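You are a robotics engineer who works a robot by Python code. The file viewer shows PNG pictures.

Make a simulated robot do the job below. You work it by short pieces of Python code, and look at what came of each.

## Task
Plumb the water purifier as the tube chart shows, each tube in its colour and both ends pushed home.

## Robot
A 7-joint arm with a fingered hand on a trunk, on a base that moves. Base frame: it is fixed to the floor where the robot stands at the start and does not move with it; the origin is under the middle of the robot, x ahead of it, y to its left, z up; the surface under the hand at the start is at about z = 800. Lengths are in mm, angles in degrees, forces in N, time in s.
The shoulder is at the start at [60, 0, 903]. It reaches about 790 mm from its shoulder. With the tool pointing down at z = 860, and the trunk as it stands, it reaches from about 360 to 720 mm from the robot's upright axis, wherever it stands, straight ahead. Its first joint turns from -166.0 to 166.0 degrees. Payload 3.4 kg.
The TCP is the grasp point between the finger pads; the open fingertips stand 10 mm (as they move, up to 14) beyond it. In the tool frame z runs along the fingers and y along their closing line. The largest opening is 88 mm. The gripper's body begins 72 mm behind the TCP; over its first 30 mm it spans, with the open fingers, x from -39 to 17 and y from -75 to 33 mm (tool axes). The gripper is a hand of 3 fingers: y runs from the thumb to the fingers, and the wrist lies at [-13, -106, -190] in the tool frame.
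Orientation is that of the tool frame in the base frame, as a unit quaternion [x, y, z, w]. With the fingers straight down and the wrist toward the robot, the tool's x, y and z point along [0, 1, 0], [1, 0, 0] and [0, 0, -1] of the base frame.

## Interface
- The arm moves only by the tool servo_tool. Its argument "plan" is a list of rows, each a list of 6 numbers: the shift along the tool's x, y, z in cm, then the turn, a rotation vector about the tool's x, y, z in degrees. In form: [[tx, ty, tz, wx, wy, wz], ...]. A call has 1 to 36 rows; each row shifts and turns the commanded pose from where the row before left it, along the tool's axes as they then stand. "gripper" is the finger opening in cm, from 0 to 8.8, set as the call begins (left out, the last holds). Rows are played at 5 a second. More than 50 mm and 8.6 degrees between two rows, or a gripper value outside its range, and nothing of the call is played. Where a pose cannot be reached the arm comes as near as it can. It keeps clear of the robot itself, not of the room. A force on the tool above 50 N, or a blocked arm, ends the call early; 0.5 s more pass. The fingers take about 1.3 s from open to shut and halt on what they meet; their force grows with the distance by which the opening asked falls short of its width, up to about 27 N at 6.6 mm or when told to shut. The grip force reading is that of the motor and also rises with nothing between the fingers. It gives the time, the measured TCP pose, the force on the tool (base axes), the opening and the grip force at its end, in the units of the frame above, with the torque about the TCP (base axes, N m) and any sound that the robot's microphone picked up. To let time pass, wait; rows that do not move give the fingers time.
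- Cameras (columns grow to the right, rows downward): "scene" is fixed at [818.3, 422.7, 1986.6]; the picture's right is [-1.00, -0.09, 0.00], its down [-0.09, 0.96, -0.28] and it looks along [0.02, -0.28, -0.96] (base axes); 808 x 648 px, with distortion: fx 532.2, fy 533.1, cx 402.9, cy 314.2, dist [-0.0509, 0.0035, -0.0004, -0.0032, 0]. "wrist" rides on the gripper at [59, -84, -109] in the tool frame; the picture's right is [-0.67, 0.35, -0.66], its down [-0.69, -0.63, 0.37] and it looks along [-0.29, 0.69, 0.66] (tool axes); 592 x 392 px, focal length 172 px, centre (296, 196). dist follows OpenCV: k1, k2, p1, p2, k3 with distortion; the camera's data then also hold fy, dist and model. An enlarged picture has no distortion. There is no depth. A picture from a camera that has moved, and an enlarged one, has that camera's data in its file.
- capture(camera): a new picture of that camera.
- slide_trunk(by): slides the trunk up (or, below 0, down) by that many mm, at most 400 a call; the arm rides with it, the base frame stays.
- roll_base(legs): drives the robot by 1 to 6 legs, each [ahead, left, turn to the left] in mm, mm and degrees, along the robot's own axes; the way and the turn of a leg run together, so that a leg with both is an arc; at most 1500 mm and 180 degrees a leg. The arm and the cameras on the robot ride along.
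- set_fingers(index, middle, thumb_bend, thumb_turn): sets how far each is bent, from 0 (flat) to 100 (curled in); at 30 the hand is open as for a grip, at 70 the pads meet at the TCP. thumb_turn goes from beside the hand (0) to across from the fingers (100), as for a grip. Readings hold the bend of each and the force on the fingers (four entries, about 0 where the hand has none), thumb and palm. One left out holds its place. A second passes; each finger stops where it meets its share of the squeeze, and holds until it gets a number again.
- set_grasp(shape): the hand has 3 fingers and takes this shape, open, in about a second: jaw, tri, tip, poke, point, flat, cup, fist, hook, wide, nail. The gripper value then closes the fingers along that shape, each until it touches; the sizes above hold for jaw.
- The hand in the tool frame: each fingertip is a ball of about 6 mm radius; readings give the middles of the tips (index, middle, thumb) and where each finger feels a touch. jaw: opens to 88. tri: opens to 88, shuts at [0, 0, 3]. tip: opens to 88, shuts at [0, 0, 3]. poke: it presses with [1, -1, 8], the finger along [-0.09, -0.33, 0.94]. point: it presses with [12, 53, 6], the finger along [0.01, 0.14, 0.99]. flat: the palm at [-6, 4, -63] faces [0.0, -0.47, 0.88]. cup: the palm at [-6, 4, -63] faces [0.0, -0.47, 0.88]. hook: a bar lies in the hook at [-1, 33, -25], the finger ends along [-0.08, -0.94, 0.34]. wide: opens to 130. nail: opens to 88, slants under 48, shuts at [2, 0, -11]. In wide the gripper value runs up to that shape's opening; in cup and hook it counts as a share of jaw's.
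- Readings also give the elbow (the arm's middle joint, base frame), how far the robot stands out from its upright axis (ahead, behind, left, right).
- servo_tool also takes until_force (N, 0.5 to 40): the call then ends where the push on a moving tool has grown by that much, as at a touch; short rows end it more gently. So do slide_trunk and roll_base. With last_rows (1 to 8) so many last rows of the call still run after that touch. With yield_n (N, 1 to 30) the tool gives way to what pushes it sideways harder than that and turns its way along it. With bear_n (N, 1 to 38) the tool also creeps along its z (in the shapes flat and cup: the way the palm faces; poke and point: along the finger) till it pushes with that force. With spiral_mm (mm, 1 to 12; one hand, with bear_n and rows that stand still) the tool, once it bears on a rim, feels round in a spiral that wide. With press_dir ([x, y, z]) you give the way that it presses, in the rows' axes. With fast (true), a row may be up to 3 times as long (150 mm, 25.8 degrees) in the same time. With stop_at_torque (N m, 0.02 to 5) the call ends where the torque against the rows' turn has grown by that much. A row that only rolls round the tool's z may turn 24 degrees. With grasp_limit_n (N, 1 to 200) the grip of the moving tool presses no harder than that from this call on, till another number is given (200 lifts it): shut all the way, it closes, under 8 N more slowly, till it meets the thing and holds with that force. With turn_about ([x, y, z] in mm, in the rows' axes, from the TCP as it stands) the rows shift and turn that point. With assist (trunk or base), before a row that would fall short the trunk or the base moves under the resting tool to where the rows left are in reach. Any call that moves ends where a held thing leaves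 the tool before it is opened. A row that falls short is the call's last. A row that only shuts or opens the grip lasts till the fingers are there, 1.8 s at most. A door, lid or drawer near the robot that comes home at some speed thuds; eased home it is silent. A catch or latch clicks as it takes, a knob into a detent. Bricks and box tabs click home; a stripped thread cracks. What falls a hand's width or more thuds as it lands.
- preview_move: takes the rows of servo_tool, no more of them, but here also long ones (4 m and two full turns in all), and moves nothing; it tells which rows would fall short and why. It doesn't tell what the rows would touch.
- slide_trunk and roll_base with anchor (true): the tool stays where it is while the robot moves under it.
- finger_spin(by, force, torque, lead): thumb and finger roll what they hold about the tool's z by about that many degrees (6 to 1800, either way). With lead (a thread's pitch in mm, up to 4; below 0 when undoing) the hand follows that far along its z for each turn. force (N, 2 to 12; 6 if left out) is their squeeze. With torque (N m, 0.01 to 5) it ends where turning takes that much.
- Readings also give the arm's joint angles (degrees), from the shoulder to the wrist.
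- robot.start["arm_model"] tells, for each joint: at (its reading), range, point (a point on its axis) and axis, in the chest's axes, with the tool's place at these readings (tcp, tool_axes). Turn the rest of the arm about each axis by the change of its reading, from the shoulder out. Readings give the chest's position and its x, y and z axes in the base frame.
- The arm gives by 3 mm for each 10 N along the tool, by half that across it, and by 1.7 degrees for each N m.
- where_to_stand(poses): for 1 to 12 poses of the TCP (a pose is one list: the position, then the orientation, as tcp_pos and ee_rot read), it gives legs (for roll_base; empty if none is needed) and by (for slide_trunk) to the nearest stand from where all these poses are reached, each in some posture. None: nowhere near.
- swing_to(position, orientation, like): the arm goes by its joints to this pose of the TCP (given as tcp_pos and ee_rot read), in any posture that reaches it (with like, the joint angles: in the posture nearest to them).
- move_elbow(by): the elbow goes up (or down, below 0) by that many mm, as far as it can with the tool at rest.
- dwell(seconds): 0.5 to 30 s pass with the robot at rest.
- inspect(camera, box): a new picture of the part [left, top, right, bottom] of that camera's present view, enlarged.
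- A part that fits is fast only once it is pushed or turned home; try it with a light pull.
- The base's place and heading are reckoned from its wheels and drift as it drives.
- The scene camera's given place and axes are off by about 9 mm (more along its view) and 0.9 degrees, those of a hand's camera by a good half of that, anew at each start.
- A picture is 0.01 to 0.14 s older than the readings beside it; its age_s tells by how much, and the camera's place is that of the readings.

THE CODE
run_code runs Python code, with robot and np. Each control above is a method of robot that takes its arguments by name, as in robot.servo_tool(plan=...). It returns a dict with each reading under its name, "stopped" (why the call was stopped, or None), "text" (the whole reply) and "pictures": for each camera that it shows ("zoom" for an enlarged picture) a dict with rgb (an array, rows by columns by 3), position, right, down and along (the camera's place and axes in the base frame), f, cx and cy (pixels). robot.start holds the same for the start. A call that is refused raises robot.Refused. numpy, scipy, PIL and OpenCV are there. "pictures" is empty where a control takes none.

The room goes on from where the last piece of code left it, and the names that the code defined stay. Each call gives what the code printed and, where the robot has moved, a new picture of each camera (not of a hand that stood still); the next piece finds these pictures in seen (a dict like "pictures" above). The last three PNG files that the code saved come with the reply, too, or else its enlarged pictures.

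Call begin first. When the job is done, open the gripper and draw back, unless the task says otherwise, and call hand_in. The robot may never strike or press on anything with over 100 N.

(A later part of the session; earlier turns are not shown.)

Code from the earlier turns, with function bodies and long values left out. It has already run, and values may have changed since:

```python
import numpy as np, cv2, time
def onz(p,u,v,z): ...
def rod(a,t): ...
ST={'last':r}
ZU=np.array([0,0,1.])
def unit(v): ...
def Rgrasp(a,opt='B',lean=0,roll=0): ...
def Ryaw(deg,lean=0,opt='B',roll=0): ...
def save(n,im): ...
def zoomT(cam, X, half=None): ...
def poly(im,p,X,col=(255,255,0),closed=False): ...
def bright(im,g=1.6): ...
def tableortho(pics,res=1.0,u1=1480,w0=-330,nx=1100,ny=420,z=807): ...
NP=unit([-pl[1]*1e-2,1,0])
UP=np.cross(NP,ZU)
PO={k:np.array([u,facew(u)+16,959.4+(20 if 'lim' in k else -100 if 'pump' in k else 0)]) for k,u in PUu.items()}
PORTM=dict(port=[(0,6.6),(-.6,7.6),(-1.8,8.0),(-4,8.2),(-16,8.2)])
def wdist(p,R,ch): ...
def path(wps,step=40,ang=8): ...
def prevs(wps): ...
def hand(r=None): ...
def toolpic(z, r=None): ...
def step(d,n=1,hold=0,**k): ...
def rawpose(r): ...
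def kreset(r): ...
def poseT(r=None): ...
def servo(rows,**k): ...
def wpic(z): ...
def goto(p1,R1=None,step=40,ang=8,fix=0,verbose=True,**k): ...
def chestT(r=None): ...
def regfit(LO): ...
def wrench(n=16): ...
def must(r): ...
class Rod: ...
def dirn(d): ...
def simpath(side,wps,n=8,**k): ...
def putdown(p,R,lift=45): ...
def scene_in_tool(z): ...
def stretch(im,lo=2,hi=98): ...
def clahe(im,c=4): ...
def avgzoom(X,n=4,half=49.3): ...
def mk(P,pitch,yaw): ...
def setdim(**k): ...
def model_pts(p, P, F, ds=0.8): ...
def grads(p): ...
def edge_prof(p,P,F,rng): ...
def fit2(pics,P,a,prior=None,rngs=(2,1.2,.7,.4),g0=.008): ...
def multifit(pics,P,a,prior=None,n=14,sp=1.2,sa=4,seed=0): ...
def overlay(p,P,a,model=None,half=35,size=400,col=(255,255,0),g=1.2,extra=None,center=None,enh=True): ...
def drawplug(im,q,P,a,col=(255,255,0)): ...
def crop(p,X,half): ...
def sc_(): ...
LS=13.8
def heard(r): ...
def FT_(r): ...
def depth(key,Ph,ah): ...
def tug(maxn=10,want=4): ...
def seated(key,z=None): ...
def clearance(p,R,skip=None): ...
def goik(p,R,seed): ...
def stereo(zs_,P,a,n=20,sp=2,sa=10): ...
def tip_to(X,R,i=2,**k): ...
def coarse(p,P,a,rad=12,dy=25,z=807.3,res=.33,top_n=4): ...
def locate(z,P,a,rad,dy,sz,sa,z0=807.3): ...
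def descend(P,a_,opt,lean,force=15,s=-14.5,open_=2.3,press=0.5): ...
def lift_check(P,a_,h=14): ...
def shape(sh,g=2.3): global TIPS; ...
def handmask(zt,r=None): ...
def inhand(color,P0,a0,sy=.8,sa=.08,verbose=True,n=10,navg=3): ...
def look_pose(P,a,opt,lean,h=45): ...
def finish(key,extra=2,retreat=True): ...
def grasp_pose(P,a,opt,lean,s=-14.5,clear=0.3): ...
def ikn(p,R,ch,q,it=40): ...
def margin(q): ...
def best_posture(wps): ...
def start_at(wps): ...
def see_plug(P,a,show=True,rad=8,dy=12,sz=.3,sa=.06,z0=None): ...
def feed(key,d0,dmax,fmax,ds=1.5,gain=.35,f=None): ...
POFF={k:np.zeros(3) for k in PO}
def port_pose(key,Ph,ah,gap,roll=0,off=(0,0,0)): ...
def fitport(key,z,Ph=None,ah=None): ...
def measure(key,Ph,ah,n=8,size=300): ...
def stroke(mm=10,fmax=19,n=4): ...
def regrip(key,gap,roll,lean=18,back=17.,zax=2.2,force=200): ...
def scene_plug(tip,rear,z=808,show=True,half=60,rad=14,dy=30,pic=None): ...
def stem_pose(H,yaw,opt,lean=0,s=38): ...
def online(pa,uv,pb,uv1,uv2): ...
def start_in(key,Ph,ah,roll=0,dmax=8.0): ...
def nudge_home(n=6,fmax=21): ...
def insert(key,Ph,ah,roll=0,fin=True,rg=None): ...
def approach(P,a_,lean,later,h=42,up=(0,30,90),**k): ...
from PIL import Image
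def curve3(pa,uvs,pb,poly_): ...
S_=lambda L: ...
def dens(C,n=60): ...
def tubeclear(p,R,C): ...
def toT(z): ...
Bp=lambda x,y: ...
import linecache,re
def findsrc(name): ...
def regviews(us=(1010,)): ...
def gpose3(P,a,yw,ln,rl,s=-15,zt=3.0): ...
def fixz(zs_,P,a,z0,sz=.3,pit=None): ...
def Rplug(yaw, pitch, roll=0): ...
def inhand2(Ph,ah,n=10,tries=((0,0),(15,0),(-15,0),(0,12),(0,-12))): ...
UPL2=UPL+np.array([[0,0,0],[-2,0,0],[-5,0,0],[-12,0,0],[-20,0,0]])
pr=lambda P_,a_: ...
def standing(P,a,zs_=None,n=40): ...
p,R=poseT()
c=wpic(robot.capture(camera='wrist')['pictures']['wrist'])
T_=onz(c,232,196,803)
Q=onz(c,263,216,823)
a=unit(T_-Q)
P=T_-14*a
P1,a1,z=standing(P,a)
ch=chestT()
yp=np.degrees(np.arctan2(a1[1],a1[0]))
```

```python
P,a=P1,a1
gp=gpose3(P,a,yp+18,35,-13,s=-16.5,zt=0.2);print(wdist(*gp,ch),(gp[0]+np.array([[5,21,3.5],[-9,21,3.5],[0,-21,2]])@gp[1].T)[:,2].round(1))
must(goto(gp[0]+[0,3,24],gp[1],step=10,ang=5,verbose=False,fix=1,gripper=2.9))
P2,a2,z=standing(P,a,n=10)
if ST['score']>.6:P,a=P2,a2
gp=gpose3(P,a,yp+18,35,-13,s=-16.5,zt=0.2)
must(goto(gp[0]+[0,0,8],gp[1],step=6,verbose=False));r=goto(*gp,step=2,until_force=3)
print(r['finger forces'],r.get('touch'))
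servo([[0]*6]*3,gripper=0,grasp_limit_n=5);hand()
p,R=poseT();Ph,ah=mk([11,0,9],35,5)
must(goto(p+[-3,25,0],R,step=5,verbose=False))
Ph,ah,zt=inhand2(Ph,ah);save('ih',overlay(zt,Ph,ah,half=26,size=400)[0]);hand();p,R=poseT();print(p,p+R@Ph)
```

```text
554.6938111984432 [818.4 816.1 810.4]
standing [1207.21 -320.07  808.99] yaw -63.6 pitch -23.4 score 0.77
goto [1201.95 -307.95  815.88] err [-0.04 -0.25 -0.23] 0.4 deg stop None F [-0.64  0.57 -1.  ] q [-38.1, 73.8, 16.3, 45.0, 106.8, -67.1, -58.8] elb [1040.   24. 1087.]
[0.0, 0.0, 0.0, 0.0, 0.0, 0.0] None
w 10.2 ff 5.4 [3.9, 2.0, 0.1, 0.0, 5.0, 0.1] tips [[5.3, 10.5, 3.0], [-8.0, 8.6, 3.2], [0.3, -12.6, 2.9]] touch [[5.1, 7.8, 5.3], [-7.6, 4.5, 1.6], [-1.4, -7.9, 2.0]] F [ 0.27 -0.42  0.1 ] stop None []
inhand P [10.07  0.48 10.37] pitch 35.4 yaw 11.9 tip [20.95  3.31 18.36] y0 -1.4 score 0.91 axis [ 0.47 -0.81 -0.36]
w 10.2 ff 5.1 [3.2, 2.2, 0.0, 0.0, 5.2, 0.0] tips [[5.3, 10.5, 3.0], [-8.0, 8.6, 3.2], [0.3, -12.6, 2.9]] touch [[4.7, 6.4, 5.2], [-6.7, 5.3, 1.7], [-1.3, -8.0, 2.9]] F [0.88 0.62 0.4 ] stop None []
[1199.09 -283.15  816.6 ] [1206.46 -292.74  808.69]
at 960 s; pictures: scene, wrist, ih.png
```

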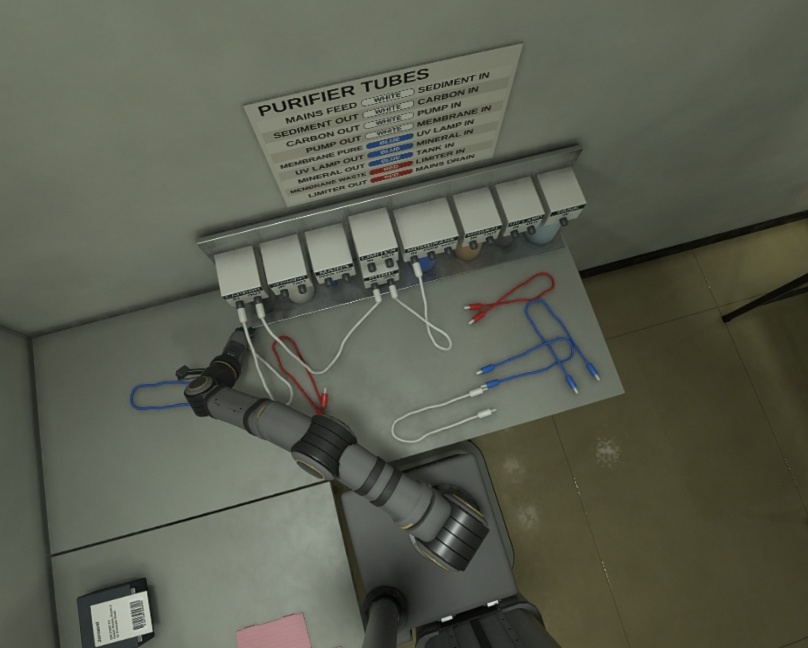

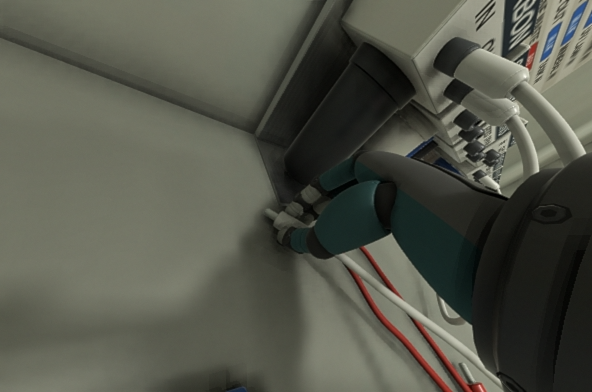

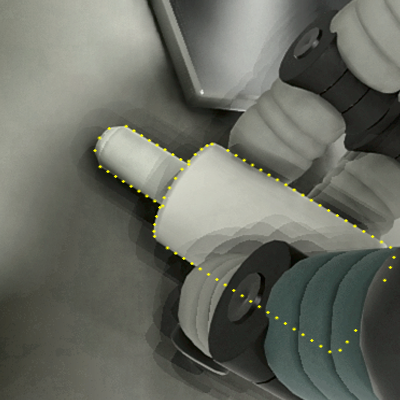

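```python
servo([[0]*6],gripper=0,grasp_limit_n=3.2)
R1=Rgrasp(unit([np.cos(np.radians(-36)),np.sin(np.radians(-36)),-np.tan(np.radians(20))]),'B',35,-8)
must(goto([1195,-238,816],R1,step=8,ang=4,verbose=False))
R2=Rgrasp(unit([np.cos(np.radians(-34)),np.sin(np.radians(-34)),-np.tan(np.radians(20))]),'B',7,-6);print(wdist(np.array([1195,-238,814.5]),R2,ch),prevs([([1195,-238,814.5],R2)]))
must(goto([1195,-238,814.6],R2,step=4,ang=3.5,verbose=False));hand()
Ph,ah,zt=inhand2(*mk([13,-1,5],12,4));save('ih',overlay(zt,Ph,ah,half=26,size=400)[0]);p,R=poseT();print(p,p+R@Ph)
```

```text
555.5144309118203 every row is in reach
w 12.3 ff 3.0 [4.3, 1.9, 0.0, 0.0, 4.0, 0.1] tips [[5.4, 11.8, 2.7], [-9.4, 9.6, 3.7], [0.1, -13.2, 1.5]] touch [[5.8, 7.6, 4.1], [-8.5, 4.8, 2.8], [-1.5, -7.9, 3.2]] F [ 0.06 -0.67  1.9 ] stop None []
inhand P [11.75  1.36  5.67] pitch 13.2 yaw 15.6 tip [24.66  5.08  8.83] y0 -1.1 score 0.88 axis [ 0.56 -0.72 -0.41]
[1196.25 -238.9   815.34] [1203.73 -246.09  807.31]
at 965 s; pictures: scene, wrist, ih.png
```

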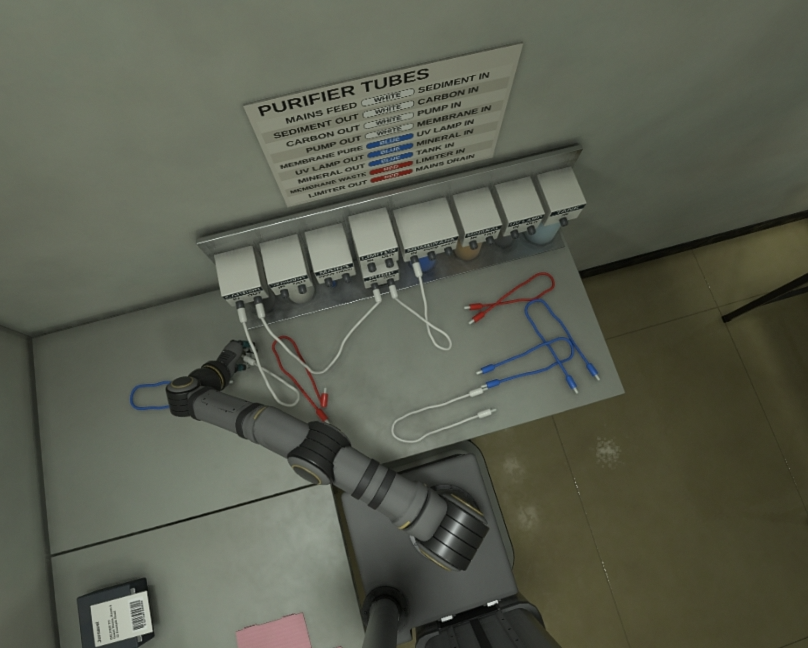

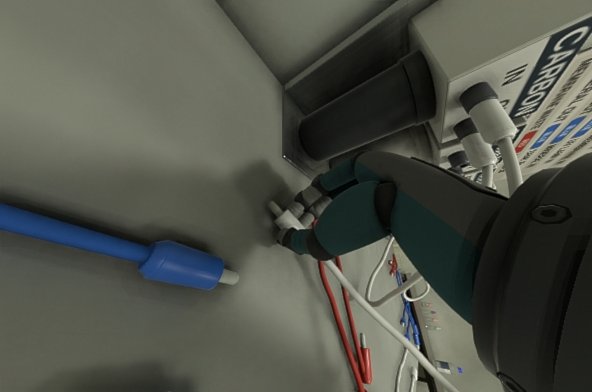

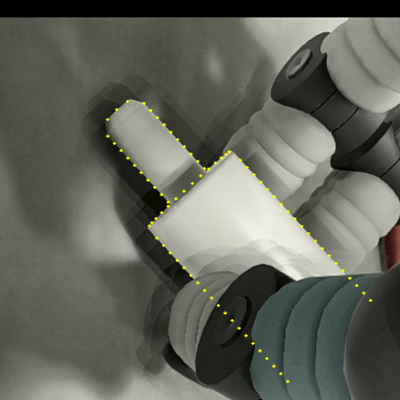

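```python
R3=Rgrasp(unit([np.cos(np.radians(-44)),np.sin(np.radians(-44)),-np.tan(np.radians(20))]),'B',8,-4);print(wdist(np.array([1190,-220,813]),R3,ch),prevs([([1190,-220,813],R3)]))
must(goto([1190,-222,813.2],R3,step=3,ang=2.5,verbose=False));hand()
servo([[0]*6]*2,gripper=0,grasp_limit_n=15);hand()
Ph,ah,zt=inhand2(*mk([12,0,4.5],8,8));save('ih',overlay(zt,Ph,ah,half=26,size=400)[0]);p,R=poseT();print(p,p+R@Ph)
```

```text
559.3998126294688 every row is in reach
w 12.4 ff 3.3 [2.4, 2.0, 0.1, 0.0, 4.2, 0.1] tips [[5.4, 11.8, 2.7], [-9.4, 9.6, 3.7], [0.1, -13.2, 1.5]] touch [[5.3, 7.3, 3.0], [-9.1, 4.5, 3.0], [-0.8, -7.9, 2.4]] F [ 0.14 -0.48  1.3 ] stop None []
w 9.8 ff 15.0 [8.7, 6.5, 0.1, 0.0, 15.2, 0.0] tips [[4.1, 10.8, 2.8], [-9.4, 9.0, 3.4], [0.2, -11.6, 1.8]] touch [[4.3, 6.7, 3.5], [-8.7, 5.8, 3.0], [-1.3, -7.8, 3.4]] F [ 0.44 -0.81  1.5 ] stop None []
inhand P [12.53  0.47  3.19] pitch 0.3 yaw 7.5 tip [26.21  2.27  3.25] y0 -0.7 score 0.88 axis [ 0.62 -0.76 -0.2 ]
[1190.49 -222.65  813.42] [1198.44 -231.12  807.71]
at 968 s; pictures: scene, wrist, ih.png
```

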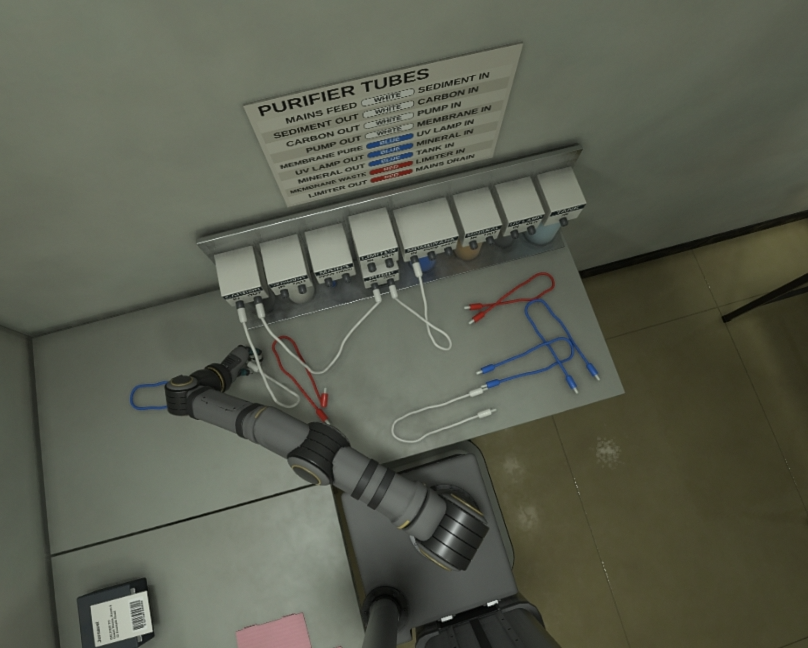

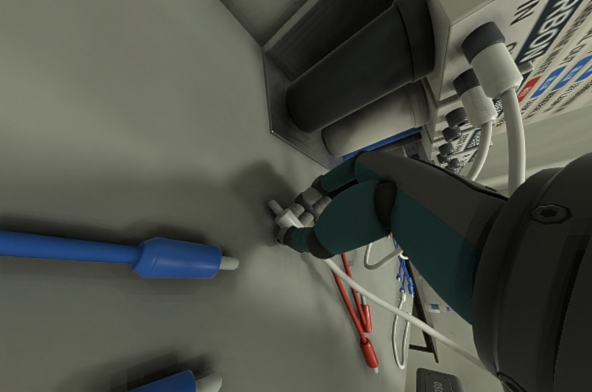

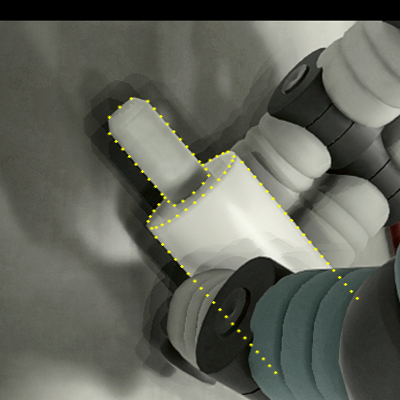

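```python
def Rhold(yaw,pitch,roll=0,ah_=None):
    a_=ah if ah_ is None else ah_
    y=unit(np.array([0,1.,0])-a_*a_[1]);Ft=np.column_stack([a_,y,np.cross(a_,y)])
    d=np.array([np.cos(np.radians(yaw))*np.cos(np.radians(pitch)),np.sin(np.radians(yaw))*np.cos(np.radians(pitch)),np.sin(np.radians(pitch))])
    yw=unit(np.cross(d,ZU));return rod(-d,np.radians(roll))@np.column_stack([d,yw,np.cross(d,yw)])@Ft.T
key='sed_out';roll=-15
w=[(np.array([1205,-230,850.]),Rhold(-55,0,3)),(np.array([1215,-230,930.]),Rhold(-58,4,0)),(np.array([1195,-228,997.]),Rhold(-65,8,-10)),(np.array([1110,-238,998.]),Rhold(-78,6,-18)),(np.array([1040,-248,985.]),Rhold(-88,2,-18)),port_pose(key,Ph,ah,9,roll)]
ch=chestT();print([(round(wdist(*x,ch)),clearance(*x,skip=key)[0]) for x in w+[port_pose(key,Ph,ah,-15,roll)]]);t=prevs(w+[port_pose(key,Ph,ah,-18,roll)]);print(t)
if t.startswith('every'):
    r=servo(path(w,22,6));print(r['stopped']);must(goto(*w[-1],verbose=False))
    Ph,ah,zt=inhand2(Ph,ah);hand()
    z=avgzoom(PO[key]+NP*0,2)[0];Pp,q=fitport(key,z,Ph,ah);p,R=poseT();err=p+R@(Ph+LS*ah)-Pp;print(Pp-PO[key],q,err@UP,err@NP,err[2])
    save('a',overlay(z,Pp,NP,PORTM,half=30,size=500,col=(0,255,255),center=Pp+NP*9,extra=lambda im,q:(poly(im,q,[Pp,Pp+NP*30],(0,255,0)),drawplug(im,q,p+R@Ph,R@ah)))[0])
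```

```text
[(547, (42.4, 'carbon_in', 9)), (550, (29.7, 'carbon_in', 2)), (538, (44.3, 'carbon_in', 0)), (507, (38.6, 'carbon_out', 0)), (501, (51.6, 'block1005', 4)), (522, (26.0, 'feed', 2)), (543, (4.2, 'block910', 4))]
every row is in reach
None
inhand P [13.37 -0.7   2.62] pitch -2.3 yaw 4.6 tip [27.11  0.4   2.06] y0 -1.1 score 0.74 axis [ 0.02 -1.    0.06]
w 9.2 ff 15.0 [8.5, 6.1, 0.0, 0.1, 15.1, 0.1] tips [[6.1, 9.7, 2.6], [-9.4, 9.0, 3.4], [0.2, -11.6, 1.8]] touch [[5.9, 7.3, 2.6], [-7.7, 5.7, 3.2], [-0.1, -8.9, 3.2]] F [ 0.81  0.44 -0.7 ] stop None []
[-1.   -1.66  0.37] (40, 45) 3.321549323832945 9.104476721947885 2.8830640323162697
at 976 s; pictures: scene, wrist, a.png
```

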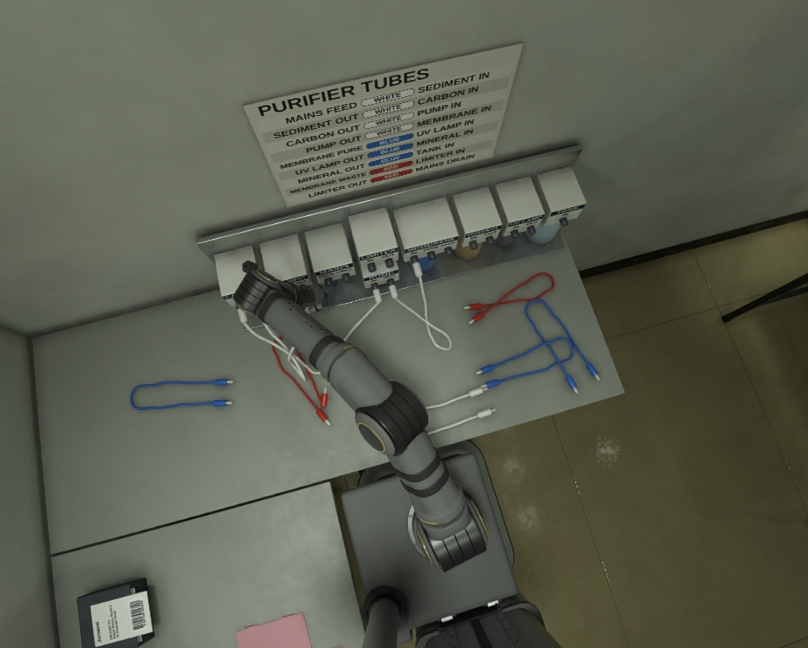

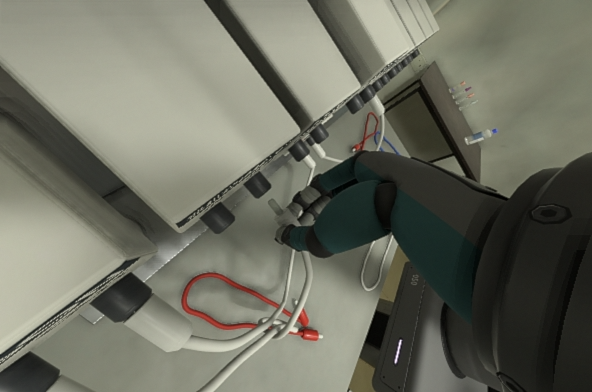

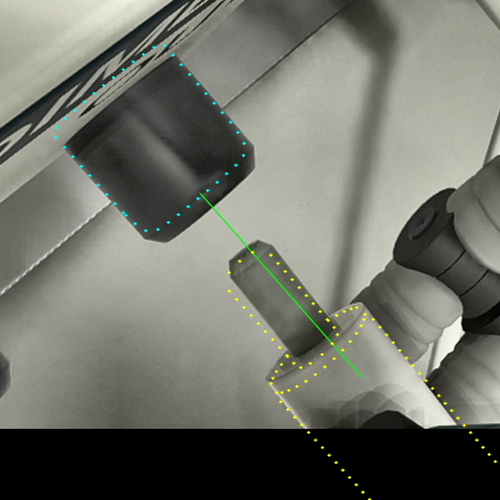

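```python
POFF[key]=np.array([-.6,0,.3])
must(goto(*port_pose(key,Ph,ah,6,roll),step=5,ang=3,verbose=False,fix=1))
Ph,ah,zt=inhand2(Ph,ah);hand()
z=avgzoom(PO[key]+NP*3,2)[0];Pp,q=fitport(key,z,Ph,ah);p,R=poseT();err=p+R@(Ph+LS*ah)-Pp;print(Pp-PO[key],q,err@UP,err@NP,err[2])
save('a',np.hstack([overlay(zt,Ph,ah,half=26,size=500)[0],overlay(z,Pp,NP,PORTM,half=26,size=500,col=(0,255,255),center=Pp+NP*6,extra=lambda im,q:(poly(im,q,[Pp,Pp+NP*30],(0,255,0)),drawplug(im,q,p+R@Ph,R@ah)))[0]]))
```

```text
inhand P [12.77  2.06  5.62] pitch 14.7 yaw 21.2 tip [25.16  7.05  9.12] y0 -1.0 score 0.76 axis [-0.21 -0.91 -0.36]
w 8.7 ff 14.3 [8.6, 5.8, 0.0, 0.0, 15.0, 0.0] tips [[6.1, 9.7, 2.6], [-8.3, 9.1, 2.9], [1.1, -11.5, 2.6]] touch [[6.2, 6.2, 2.7], [-8.1, 5.2, 3.3], [1.3, -9.6, 3.1]] F [ 0.32 -0.55 -0.4 ] stop None []
[-0.18  0.4   0.15] (34, 34) -5.1133333564761045 7.236406370744435 -8.345524316910087
at 981 s; pictures: scene, wrist, a.png
```

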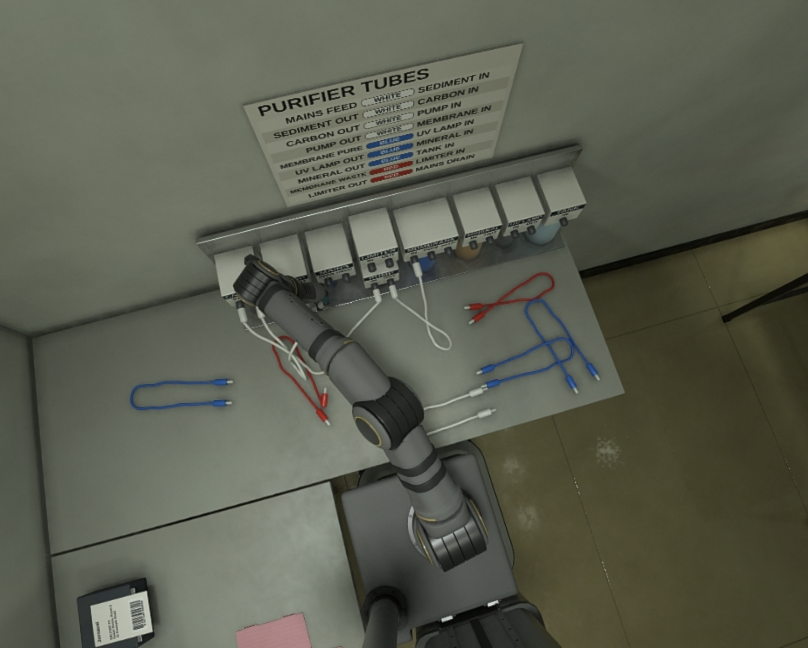

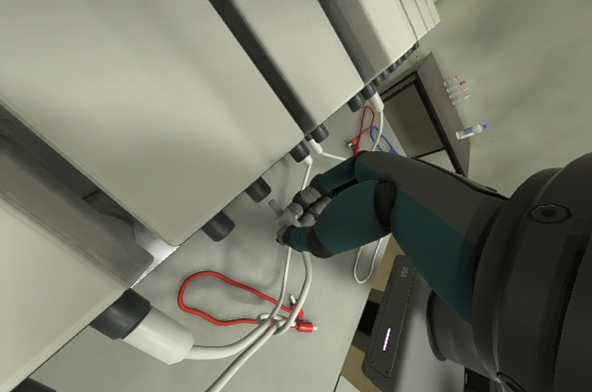

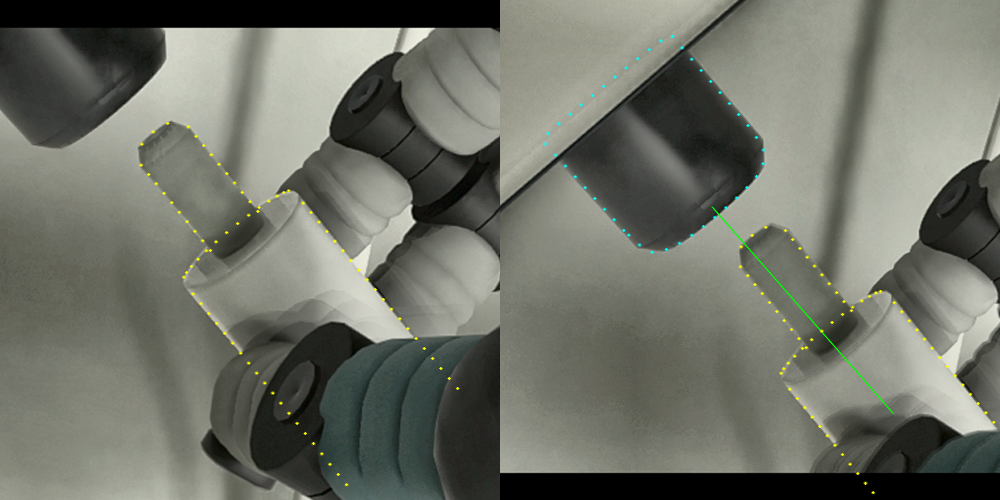

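```python
def refit(zt,P0,a0,sa=.04,sp=.05,n=16):
    r=ST['last'];I,M,T=map(np.array,r['fingertips']);k={'jaw':.64,'tri':.5,'tip':1}[ST['shape']];y0=(k*I[1]+(1-k)*M[1]+T[1])/2
    pr=lambda P_,a:[(P_[1]-a[1]*13-y0)/.5,(a[1]-a0[1])/sa,(a[2]-a0[2])/sp]
    o=multifit([zt],P0,a0,pr,n=n,sp=1,sa=2.5);Ph,ah=o[:2];ST['score']=o[2]
    print('refit P',Ph,'pitch %.1f yaw %.1f'%tuple(np.degrees(np.arcsin(ah[[2,1]]))),'tip',Ph+ah*LS,'y0 %.1f score %.2f'%(y0,o[2]));return Ph,ah
Ph,ah=refit(zt,*mk([13.4,-.2,2.5],-3,5))
p,R=poseT();err=p+R@(Ph+LS*ah)-Pp;print(err@UP,err@NP,err[2],R@ah)
save('a',np.hstack([overlay(zt,Ph,ah,half=26,size=500)[0],overlay(z,Pp,NP,PORTM,half=26,size=500,col=(0,255,255),center=Pp+NP*6,extra=lambda im,q:(poly(im,q,[Pp,Pp+NP*30],(0,255,0)),drawplug(im,q,p+R@Ph,R@ah)))[0]]))
```

```text
refit P [13.46 -0.28  2.82] pitch -4.3 yaw 5.0 tip [27.16  0.92  1.78] y0 -1.0 score 0.72
-0.9496681164535979 5.448029017362364 0.31154714706542563 [-0.03 -1.    0.03]
at 981 s; pictures: a.png
```

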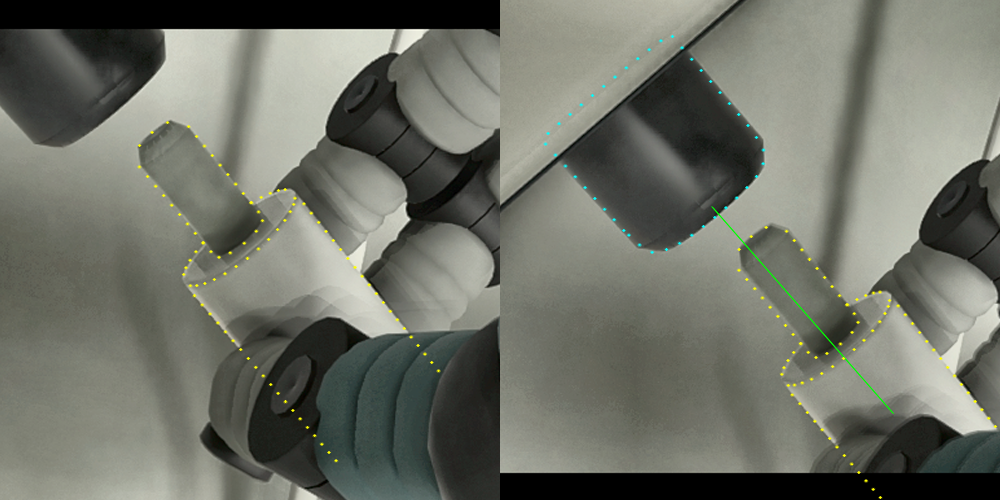

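```python
tip=Ph+ah*LS;ah2=mk(Ph,-2.5,4.5)[1];Ph2=tip-ah2*LS
must(goto(*port_pose(key,Ph2,ah2,2,roll),step=2,ang=2,verbose=False))
d,snap,f=feed(key,-2,10,8,ds=2.0);hand()
z=avgzoom(PO[key]+NP*6,1)[0];p,R=poseT()
save('a',overlay(z,p+R@Ph,R@ah,half=27,size=400,center=PO[key]+NP*7)[0])
```

```text
0.0:-0(1,0) 2.0:0(0,-0) 4.0:1(1,0) 6.0:3(0,-0) 8.0:5(0,-0) 10.0:4(0,-0) lat [0.25 0.08]
w 7.4 ff 14.8 [7.8, 6.4, 0.0, 0.0, 14.5, 0.0] tips [[5.6, 9.5, 3.2], [-10.5, 8.5, 3.9], [-1.2, -12.1, 2.9]] touch [[6.2, 7.2, 2.9], [-9.9, 5.2, 4.1], [-0.8, -8.9, 3.3]] F [ 0.54  4.19 -0.4 ] stop None []
at 991 s; pictures: scene, wrist, a.png
```

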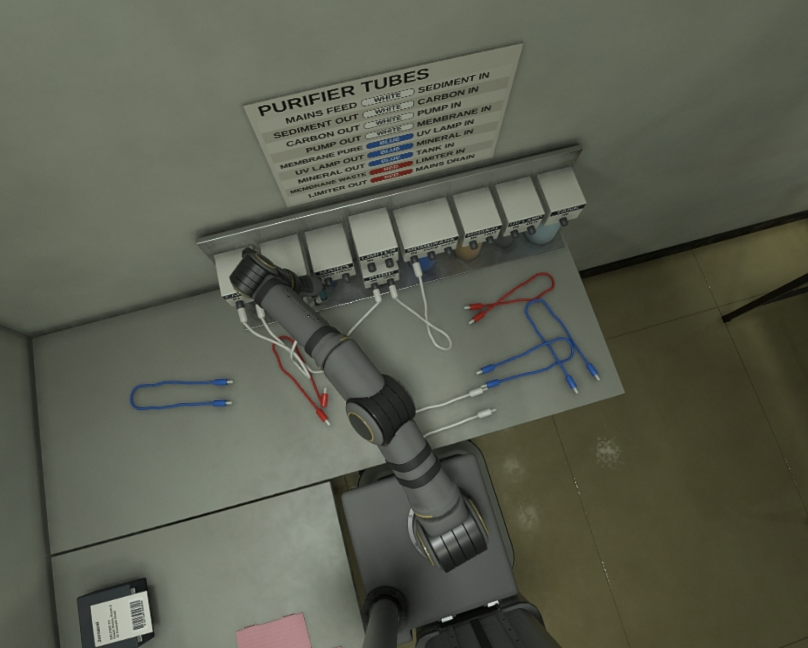

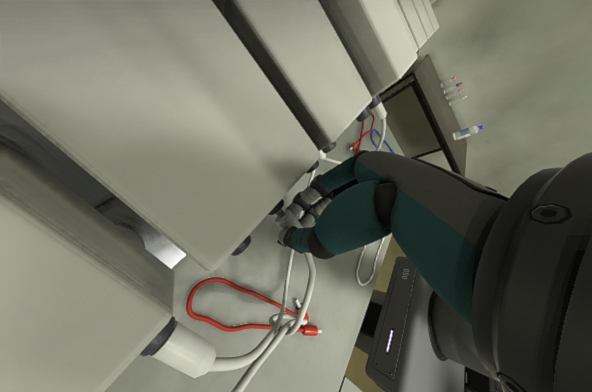

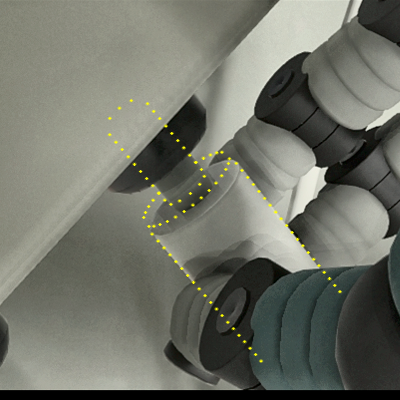

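```python
r=step(-NP*2.5,1,2);print(FT_(r),heard(r))
im=regrip(key,4.5,-10,lean=12,back=14.5,zax=2.0,force=22);save('a',im)
```

```text
[-0.32  7.32  0.19] []
w 5.6 ff 22.3 [14.6, 7.6, 0.0, 0.0, 21.6, 0.0] tips [[6.8, 8.8, 4.5], [-9.1, 8.1, 3.7], [-0.4, -12.3, 2.1]] touch [[7.6, 6.0, 3.1], [-7.6, 4.8, 3.2], [0.3, -9.4, 1.8]] F [0.21 2.49 0.2 ] stop None []
at 998 s; pictures: scene, wrist, a.png
```

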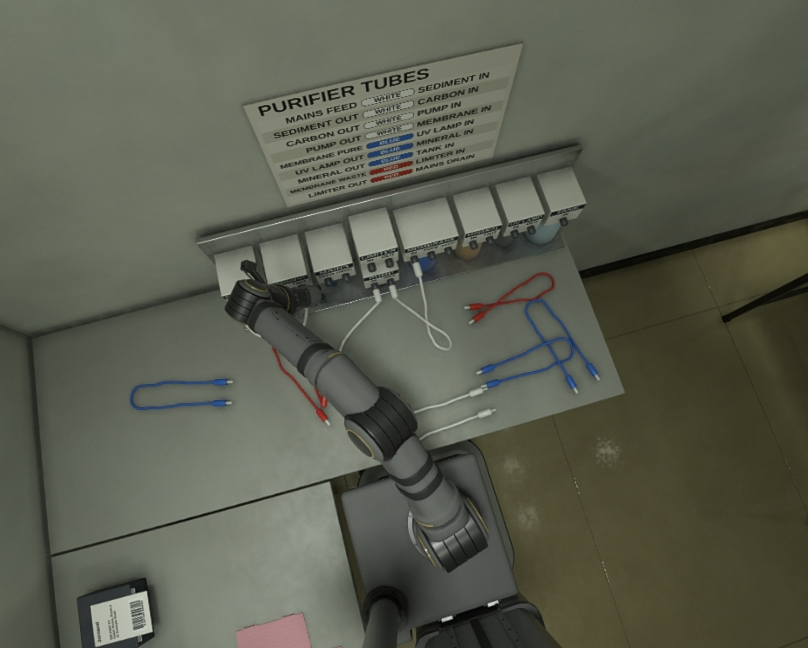

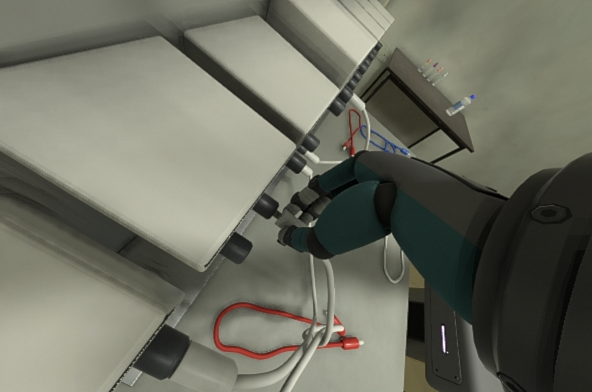

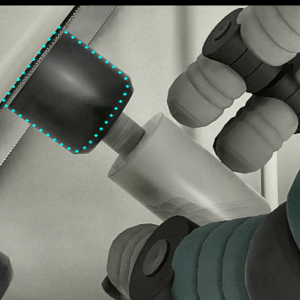

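```python
snap=stroke(13,18);hand()
if not snap and ST['last']['finger_force']>10:snap=nudge_home()
z=avgzoom(PO[key]+NP*8,1)[0];save('a',overlay(z,PO[key]+POFF[key],NP,PORTM,half=27,size=300,center=PO[key]+NP*7,col=(0,255,255))[0]);print(snap)
if snap:finish(key,extra=1)
```

```text
stroke [-2.1  11.11  0.4 ] [-2.74 12.09  0.1 ] ['heard: snap'] False
w 5.7 ff 21.7 [15.3, 9.0, 0.0, 0.0, 21.2, 0.0] tips [[2.7, 9.1, 3.9], [-8.6, 9.0, 4.6], [-2.6, -12.5, 1.9]] touch [[4.4, 7.0, 3.0], [-9.6, 6.2, 3.2], [-2.8, -7.4, 2.4]] F [-2.4  12.39  0.  ] stop None []
True
press/pull [13.3, '|', 4.6, -0.6, -2.6, -4.7, '|', 2.3] FAST []
at 1010 s; pictures: scene, wrist, a.png
```

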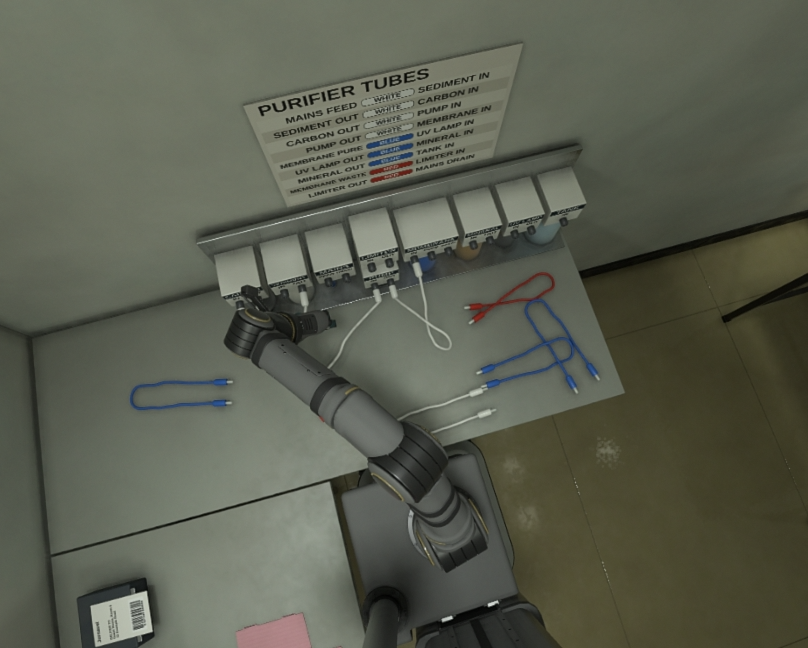

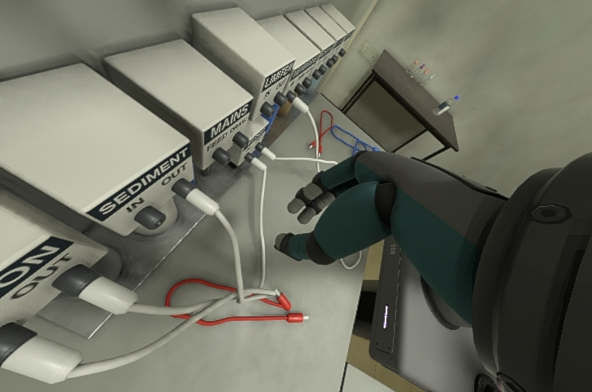

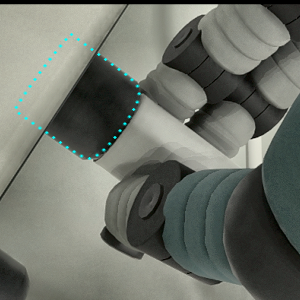

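```python
must(goto([1100,-90,1040],Ryaw(-60,20),step=40,verbose=False))
r=robot.slide_trunk(by=60);kreset(r)
must(goto([1220,80,1020],Ryaw(-50,25),step=40,verbose=False))
pics=[zoomT('scene',np.array([u,-130,808.]),130) for u in (1150,850,560)]
save('a',tableortho(pics,u1=1420,nx=1060,w0=-340,ny=440,res=.8))
Image.fromarray(bright(zoomT('scene',np.array([1000,-180,860.]),110)['rgb'],1.3)).save('s1.png');print(chestT()[0])
```

```text
[ 871.07  278.08 1105.14]
at 1014 s; pictures: scene, wrist, a.png, s1.png
```

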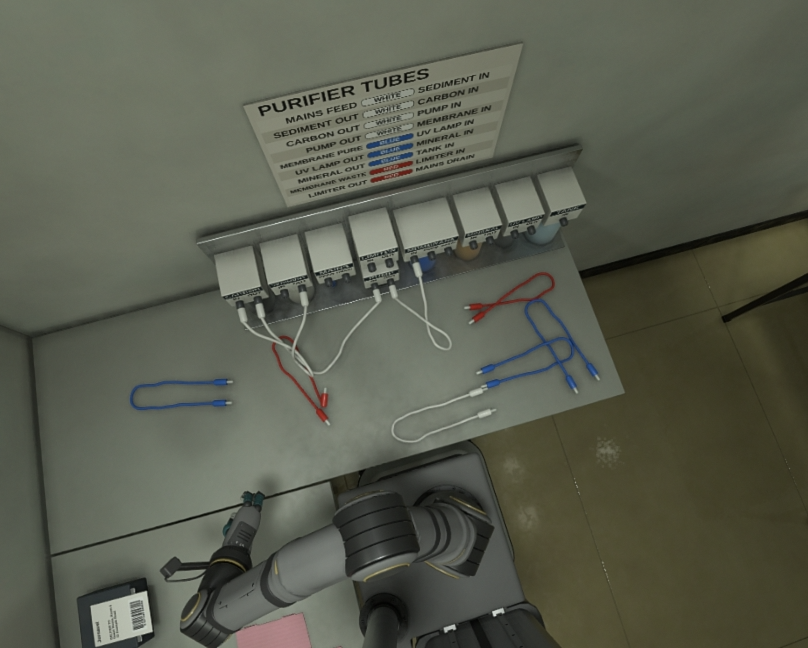

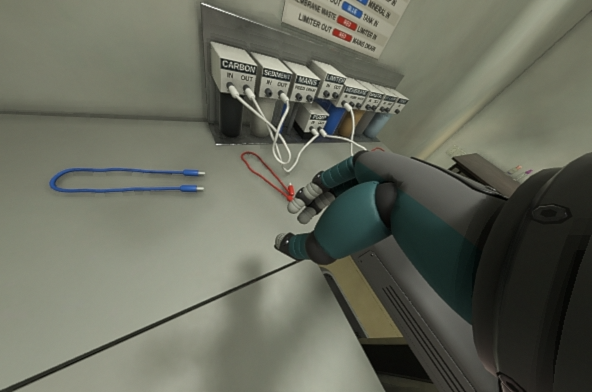

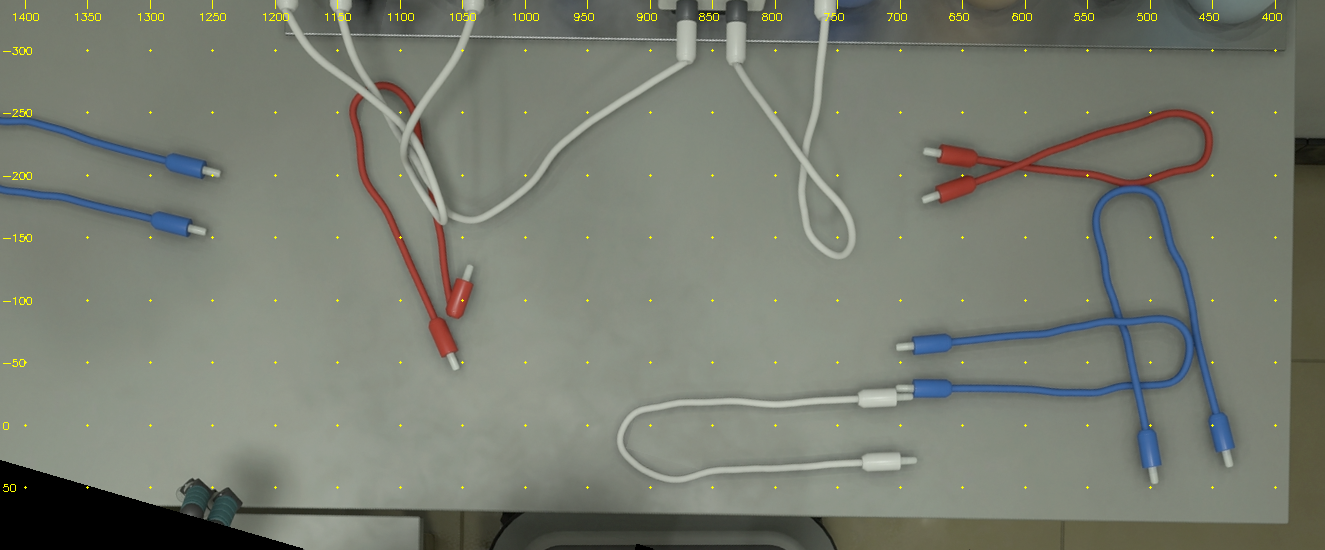

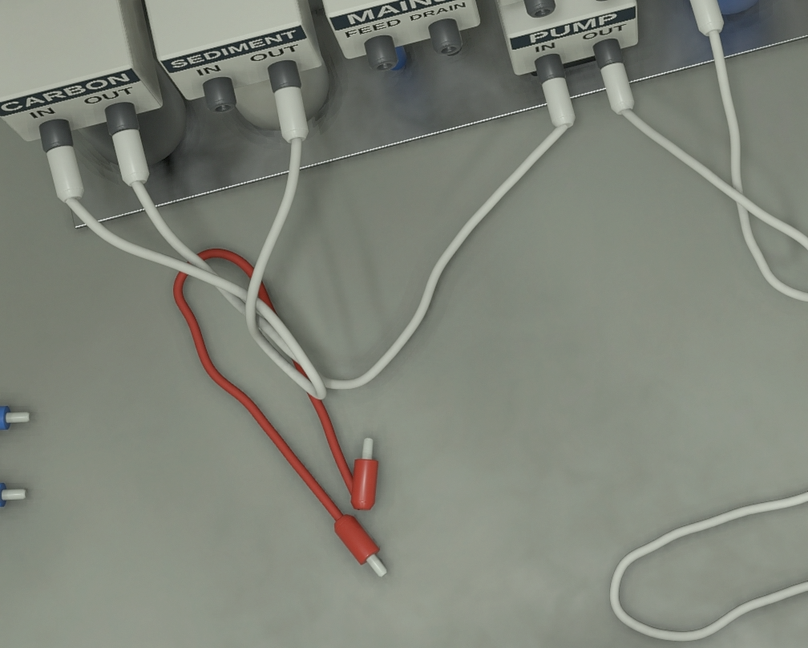

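```python
ks=sorted([k for k in linecache.cache if k.startswith('code')],key=lambda k:int(k[4:]))
print(len(ks),ks[:3],ks[-3:])
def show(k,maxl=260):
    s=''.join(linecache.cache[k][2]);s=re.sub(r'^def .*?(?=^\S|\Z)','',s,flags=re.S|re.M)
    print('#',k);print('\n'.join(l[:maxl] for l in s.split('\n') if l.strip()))
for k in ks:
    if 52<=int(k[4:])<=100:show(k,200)
```

```text
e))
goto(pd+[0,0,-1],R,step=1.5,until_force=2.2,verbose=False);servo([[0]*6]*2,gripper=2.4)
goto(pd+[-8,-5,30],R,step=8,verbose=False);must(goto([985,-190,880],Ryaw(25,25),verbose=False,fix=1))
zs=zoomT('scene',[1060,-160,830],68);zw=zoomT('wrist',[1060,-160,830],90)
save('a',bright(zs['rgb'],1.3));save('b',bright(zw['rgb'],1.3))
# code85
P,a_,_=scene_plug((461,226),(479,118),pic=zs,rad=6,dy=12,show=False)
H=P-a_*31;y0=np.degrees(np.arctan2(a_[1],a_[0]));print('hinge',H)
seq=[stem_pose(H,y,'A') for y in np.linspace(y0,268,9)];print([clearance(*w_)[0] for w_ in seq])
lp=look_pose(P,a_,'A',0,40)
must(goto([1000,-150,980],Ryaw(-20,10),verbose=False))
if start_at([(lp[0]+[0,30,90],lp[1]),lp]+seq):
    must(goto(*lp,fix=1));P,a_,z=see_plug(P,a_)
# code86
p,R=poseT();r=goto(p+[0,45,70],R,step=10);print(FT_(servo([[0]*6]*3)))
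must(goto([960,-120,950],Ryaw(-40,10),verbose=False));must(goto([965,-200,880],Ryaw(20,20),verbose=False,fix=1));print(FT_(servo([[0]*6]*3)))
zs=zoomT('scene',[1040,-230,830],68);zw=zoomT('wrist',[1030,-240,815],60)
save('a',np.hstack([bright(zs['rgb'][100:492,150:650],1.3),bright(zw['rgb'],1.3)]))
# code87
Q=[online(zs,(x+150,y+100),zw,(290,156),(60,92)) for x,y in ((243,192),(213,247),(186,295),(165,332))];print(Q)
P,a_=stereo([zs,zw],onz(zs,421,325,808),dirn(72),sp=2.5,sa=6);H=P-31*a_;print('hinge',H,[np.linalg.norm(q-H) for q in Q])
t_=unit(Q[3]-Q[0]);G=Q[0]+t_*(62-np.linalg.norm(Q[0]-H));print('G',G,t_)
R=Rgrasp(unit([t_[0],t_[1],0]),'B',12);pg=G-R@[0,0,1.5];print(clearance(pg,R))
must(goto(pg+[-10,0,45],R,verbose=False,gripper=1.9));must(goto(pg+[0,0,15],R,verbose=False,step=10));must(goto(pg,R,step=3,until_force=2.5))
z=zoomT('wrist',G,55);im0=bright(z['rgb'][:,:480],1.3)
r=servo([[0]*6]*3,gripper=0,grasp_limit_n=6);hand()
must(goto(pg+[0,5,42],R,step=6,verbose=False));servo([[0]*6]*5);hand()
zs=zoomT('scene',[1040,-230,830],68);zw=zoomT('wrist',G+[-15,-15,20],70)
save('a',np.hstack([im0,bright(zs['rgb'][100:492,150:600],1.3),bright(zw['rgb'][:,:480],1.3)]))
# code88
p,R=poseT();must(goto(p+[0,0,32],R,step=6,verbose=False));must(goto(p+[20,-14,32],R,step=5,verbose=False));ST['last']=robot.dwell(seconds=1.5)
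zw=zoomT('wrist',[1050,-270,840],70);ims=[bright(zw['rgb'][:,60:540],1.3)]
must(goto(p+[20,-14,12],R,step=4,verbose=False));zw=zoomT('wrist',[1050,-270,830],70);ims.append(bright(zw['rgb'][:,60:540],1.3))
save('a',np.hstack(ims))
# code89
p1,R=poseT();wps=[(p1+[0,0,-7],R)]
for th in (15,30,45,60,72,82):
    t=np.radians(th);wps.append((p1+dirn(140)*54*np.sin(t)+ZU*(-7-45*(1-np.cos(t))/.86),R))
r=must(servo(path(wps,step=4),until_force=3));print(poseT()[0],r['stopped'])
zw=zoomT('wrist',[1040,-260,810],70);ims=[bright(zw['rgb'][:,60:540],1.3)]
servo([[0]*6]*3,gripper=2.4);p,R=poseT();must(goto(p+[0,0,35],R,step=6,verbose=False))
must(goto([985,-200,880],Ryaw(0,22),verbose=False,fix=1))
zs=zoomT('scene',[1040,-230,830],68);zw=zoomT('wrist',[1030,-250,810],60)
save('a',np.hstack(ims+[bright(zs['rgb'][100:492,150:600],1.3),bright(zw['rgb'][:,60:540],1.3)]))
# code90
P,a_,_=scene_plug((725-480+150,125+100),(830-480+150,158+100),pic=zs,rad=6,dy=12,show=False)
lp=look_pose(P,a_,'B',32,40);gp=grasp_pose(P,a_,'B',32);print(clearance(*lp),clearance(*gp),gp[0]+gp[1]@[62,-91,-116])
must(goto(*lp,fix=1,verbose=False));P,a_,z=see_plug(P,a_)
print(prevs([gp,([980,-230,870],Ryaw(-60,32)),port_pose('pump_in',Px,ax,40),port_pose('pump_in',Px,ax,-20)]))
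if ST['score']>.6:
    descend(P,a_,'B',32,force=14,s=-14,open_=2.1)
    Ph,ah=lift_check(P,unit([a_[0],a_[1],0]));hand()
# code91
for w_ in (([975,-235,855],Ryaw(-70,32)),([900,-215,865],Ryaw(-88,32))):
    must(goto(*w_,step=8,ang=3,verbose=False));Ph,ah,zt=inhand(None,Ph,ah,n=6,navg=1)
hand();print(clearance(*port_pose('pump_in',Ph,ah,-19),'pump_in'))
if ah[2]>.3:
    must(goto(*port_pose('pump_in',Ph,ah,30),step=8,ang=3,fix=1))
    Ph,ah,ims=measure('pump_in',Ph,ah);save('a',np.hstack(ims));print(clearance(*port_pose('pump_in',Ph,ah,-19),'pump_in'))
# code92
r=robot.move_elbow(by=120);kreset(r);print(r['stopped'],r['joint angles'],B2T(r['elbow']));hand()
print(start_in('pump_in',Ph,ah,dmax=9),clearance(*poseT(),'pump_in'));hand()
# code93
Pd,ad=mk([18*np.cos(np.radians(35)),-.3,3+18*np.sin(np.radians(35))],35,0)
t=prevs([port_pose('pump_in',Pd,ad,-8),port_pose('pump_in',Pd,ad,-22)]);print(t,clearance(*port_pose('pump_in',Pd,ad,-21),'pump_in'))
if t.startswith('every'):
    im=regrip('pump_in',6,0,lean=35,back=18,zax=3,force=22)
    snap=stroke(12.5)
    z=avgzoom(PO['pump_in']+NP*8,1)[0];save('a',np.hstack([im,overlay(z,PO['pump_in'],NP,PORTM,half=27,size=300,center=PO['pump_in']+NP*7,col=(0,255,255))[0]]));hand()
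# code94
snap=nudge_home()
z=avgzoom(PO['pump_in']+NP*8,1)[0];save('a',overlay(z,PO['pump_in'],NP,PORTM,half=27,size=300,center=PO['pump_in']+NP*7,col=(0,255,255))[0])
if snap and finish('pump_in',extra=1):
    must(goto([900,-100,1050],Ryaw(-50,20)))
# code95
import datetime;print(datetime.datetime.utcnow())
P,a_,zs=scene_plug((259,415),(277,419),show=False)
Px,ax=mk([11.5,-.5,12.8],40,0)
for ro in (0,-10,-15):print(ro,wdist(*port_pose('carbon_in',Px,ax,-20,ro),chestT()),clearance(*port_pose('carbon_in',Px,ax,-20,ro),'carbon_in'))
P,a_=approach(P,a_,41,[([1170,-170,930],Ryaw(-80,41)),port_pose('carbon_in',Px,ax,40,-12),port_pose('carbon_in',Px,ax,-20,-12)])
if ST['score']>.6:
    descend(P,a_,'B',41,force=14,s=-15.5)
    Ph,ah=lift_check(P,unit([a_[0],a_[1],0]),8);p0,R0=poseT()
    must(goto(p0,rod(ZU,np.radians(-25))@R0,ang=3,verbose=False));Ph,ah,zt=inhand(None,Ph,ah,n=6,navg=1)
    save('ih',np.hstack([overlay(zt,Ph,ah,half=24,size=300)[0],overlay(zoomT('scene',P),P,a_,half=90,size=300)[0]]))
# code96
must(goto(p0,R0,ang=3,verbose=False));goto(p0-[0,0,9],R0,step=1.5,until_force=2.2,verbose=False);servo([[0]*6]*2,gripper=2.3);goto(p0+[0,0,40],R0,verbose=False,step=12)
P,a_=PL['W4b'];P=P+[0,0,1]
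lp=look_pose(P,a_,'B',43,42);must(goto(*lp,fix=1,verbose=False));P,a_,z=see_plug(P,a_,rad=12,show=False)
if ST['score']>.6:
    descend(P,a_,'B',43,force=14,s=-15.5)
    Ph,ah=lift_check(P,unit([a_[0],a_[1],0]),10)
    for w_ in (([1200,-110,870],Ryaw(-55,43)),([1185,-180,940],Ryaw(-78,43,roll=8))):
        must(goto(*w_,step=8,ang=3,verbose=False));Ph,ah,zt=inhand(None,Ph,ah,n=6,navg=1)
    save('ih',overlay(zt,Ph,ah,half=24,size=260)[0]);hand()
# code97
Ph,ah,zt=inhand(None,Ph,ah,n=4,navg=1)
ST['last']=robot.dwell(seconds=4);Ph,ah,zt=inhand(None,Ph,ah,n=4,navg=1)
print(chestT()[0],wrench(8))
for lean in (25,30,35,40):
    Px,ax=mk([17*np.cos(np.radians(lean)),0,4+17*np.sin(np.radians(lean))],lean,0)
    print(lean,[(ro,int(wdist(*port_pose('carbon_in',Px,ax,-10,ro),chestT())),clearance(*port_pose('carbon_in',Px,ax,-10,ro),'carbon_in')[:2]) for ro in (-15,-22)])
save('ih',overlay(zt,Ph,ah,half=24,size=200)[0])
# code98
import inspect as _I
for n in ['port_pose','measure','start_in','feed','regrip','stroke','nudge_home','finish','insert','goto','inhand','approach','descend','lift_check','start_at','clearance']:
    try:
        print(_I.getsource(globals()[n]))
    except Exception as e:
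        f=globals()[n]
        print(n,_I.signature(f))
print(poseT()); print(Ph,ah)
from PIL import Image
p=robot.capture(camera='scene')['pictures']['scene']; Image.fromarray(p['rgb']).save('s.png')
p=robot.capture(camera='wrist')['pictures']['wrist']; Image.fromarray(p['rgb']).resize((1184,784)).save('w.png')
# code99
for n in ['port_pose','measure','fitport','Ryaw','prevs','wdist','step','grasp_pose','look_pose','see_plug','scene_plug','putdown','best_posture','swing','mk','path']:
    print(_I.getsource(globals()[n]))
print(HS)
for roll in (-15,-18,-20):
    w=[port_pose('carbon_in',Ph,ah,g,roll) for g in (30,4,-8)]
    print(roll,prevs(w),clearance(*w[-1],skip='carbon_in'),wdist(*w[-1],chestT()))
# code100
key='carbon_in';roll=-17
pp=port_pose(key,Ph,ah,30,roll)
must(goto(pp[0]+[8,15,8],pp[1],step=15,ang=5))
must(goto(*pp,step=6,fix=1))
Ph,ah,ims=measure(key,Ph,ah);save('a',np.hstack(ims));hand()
at 1014 s; pictures: none, as the robot has not moved
```

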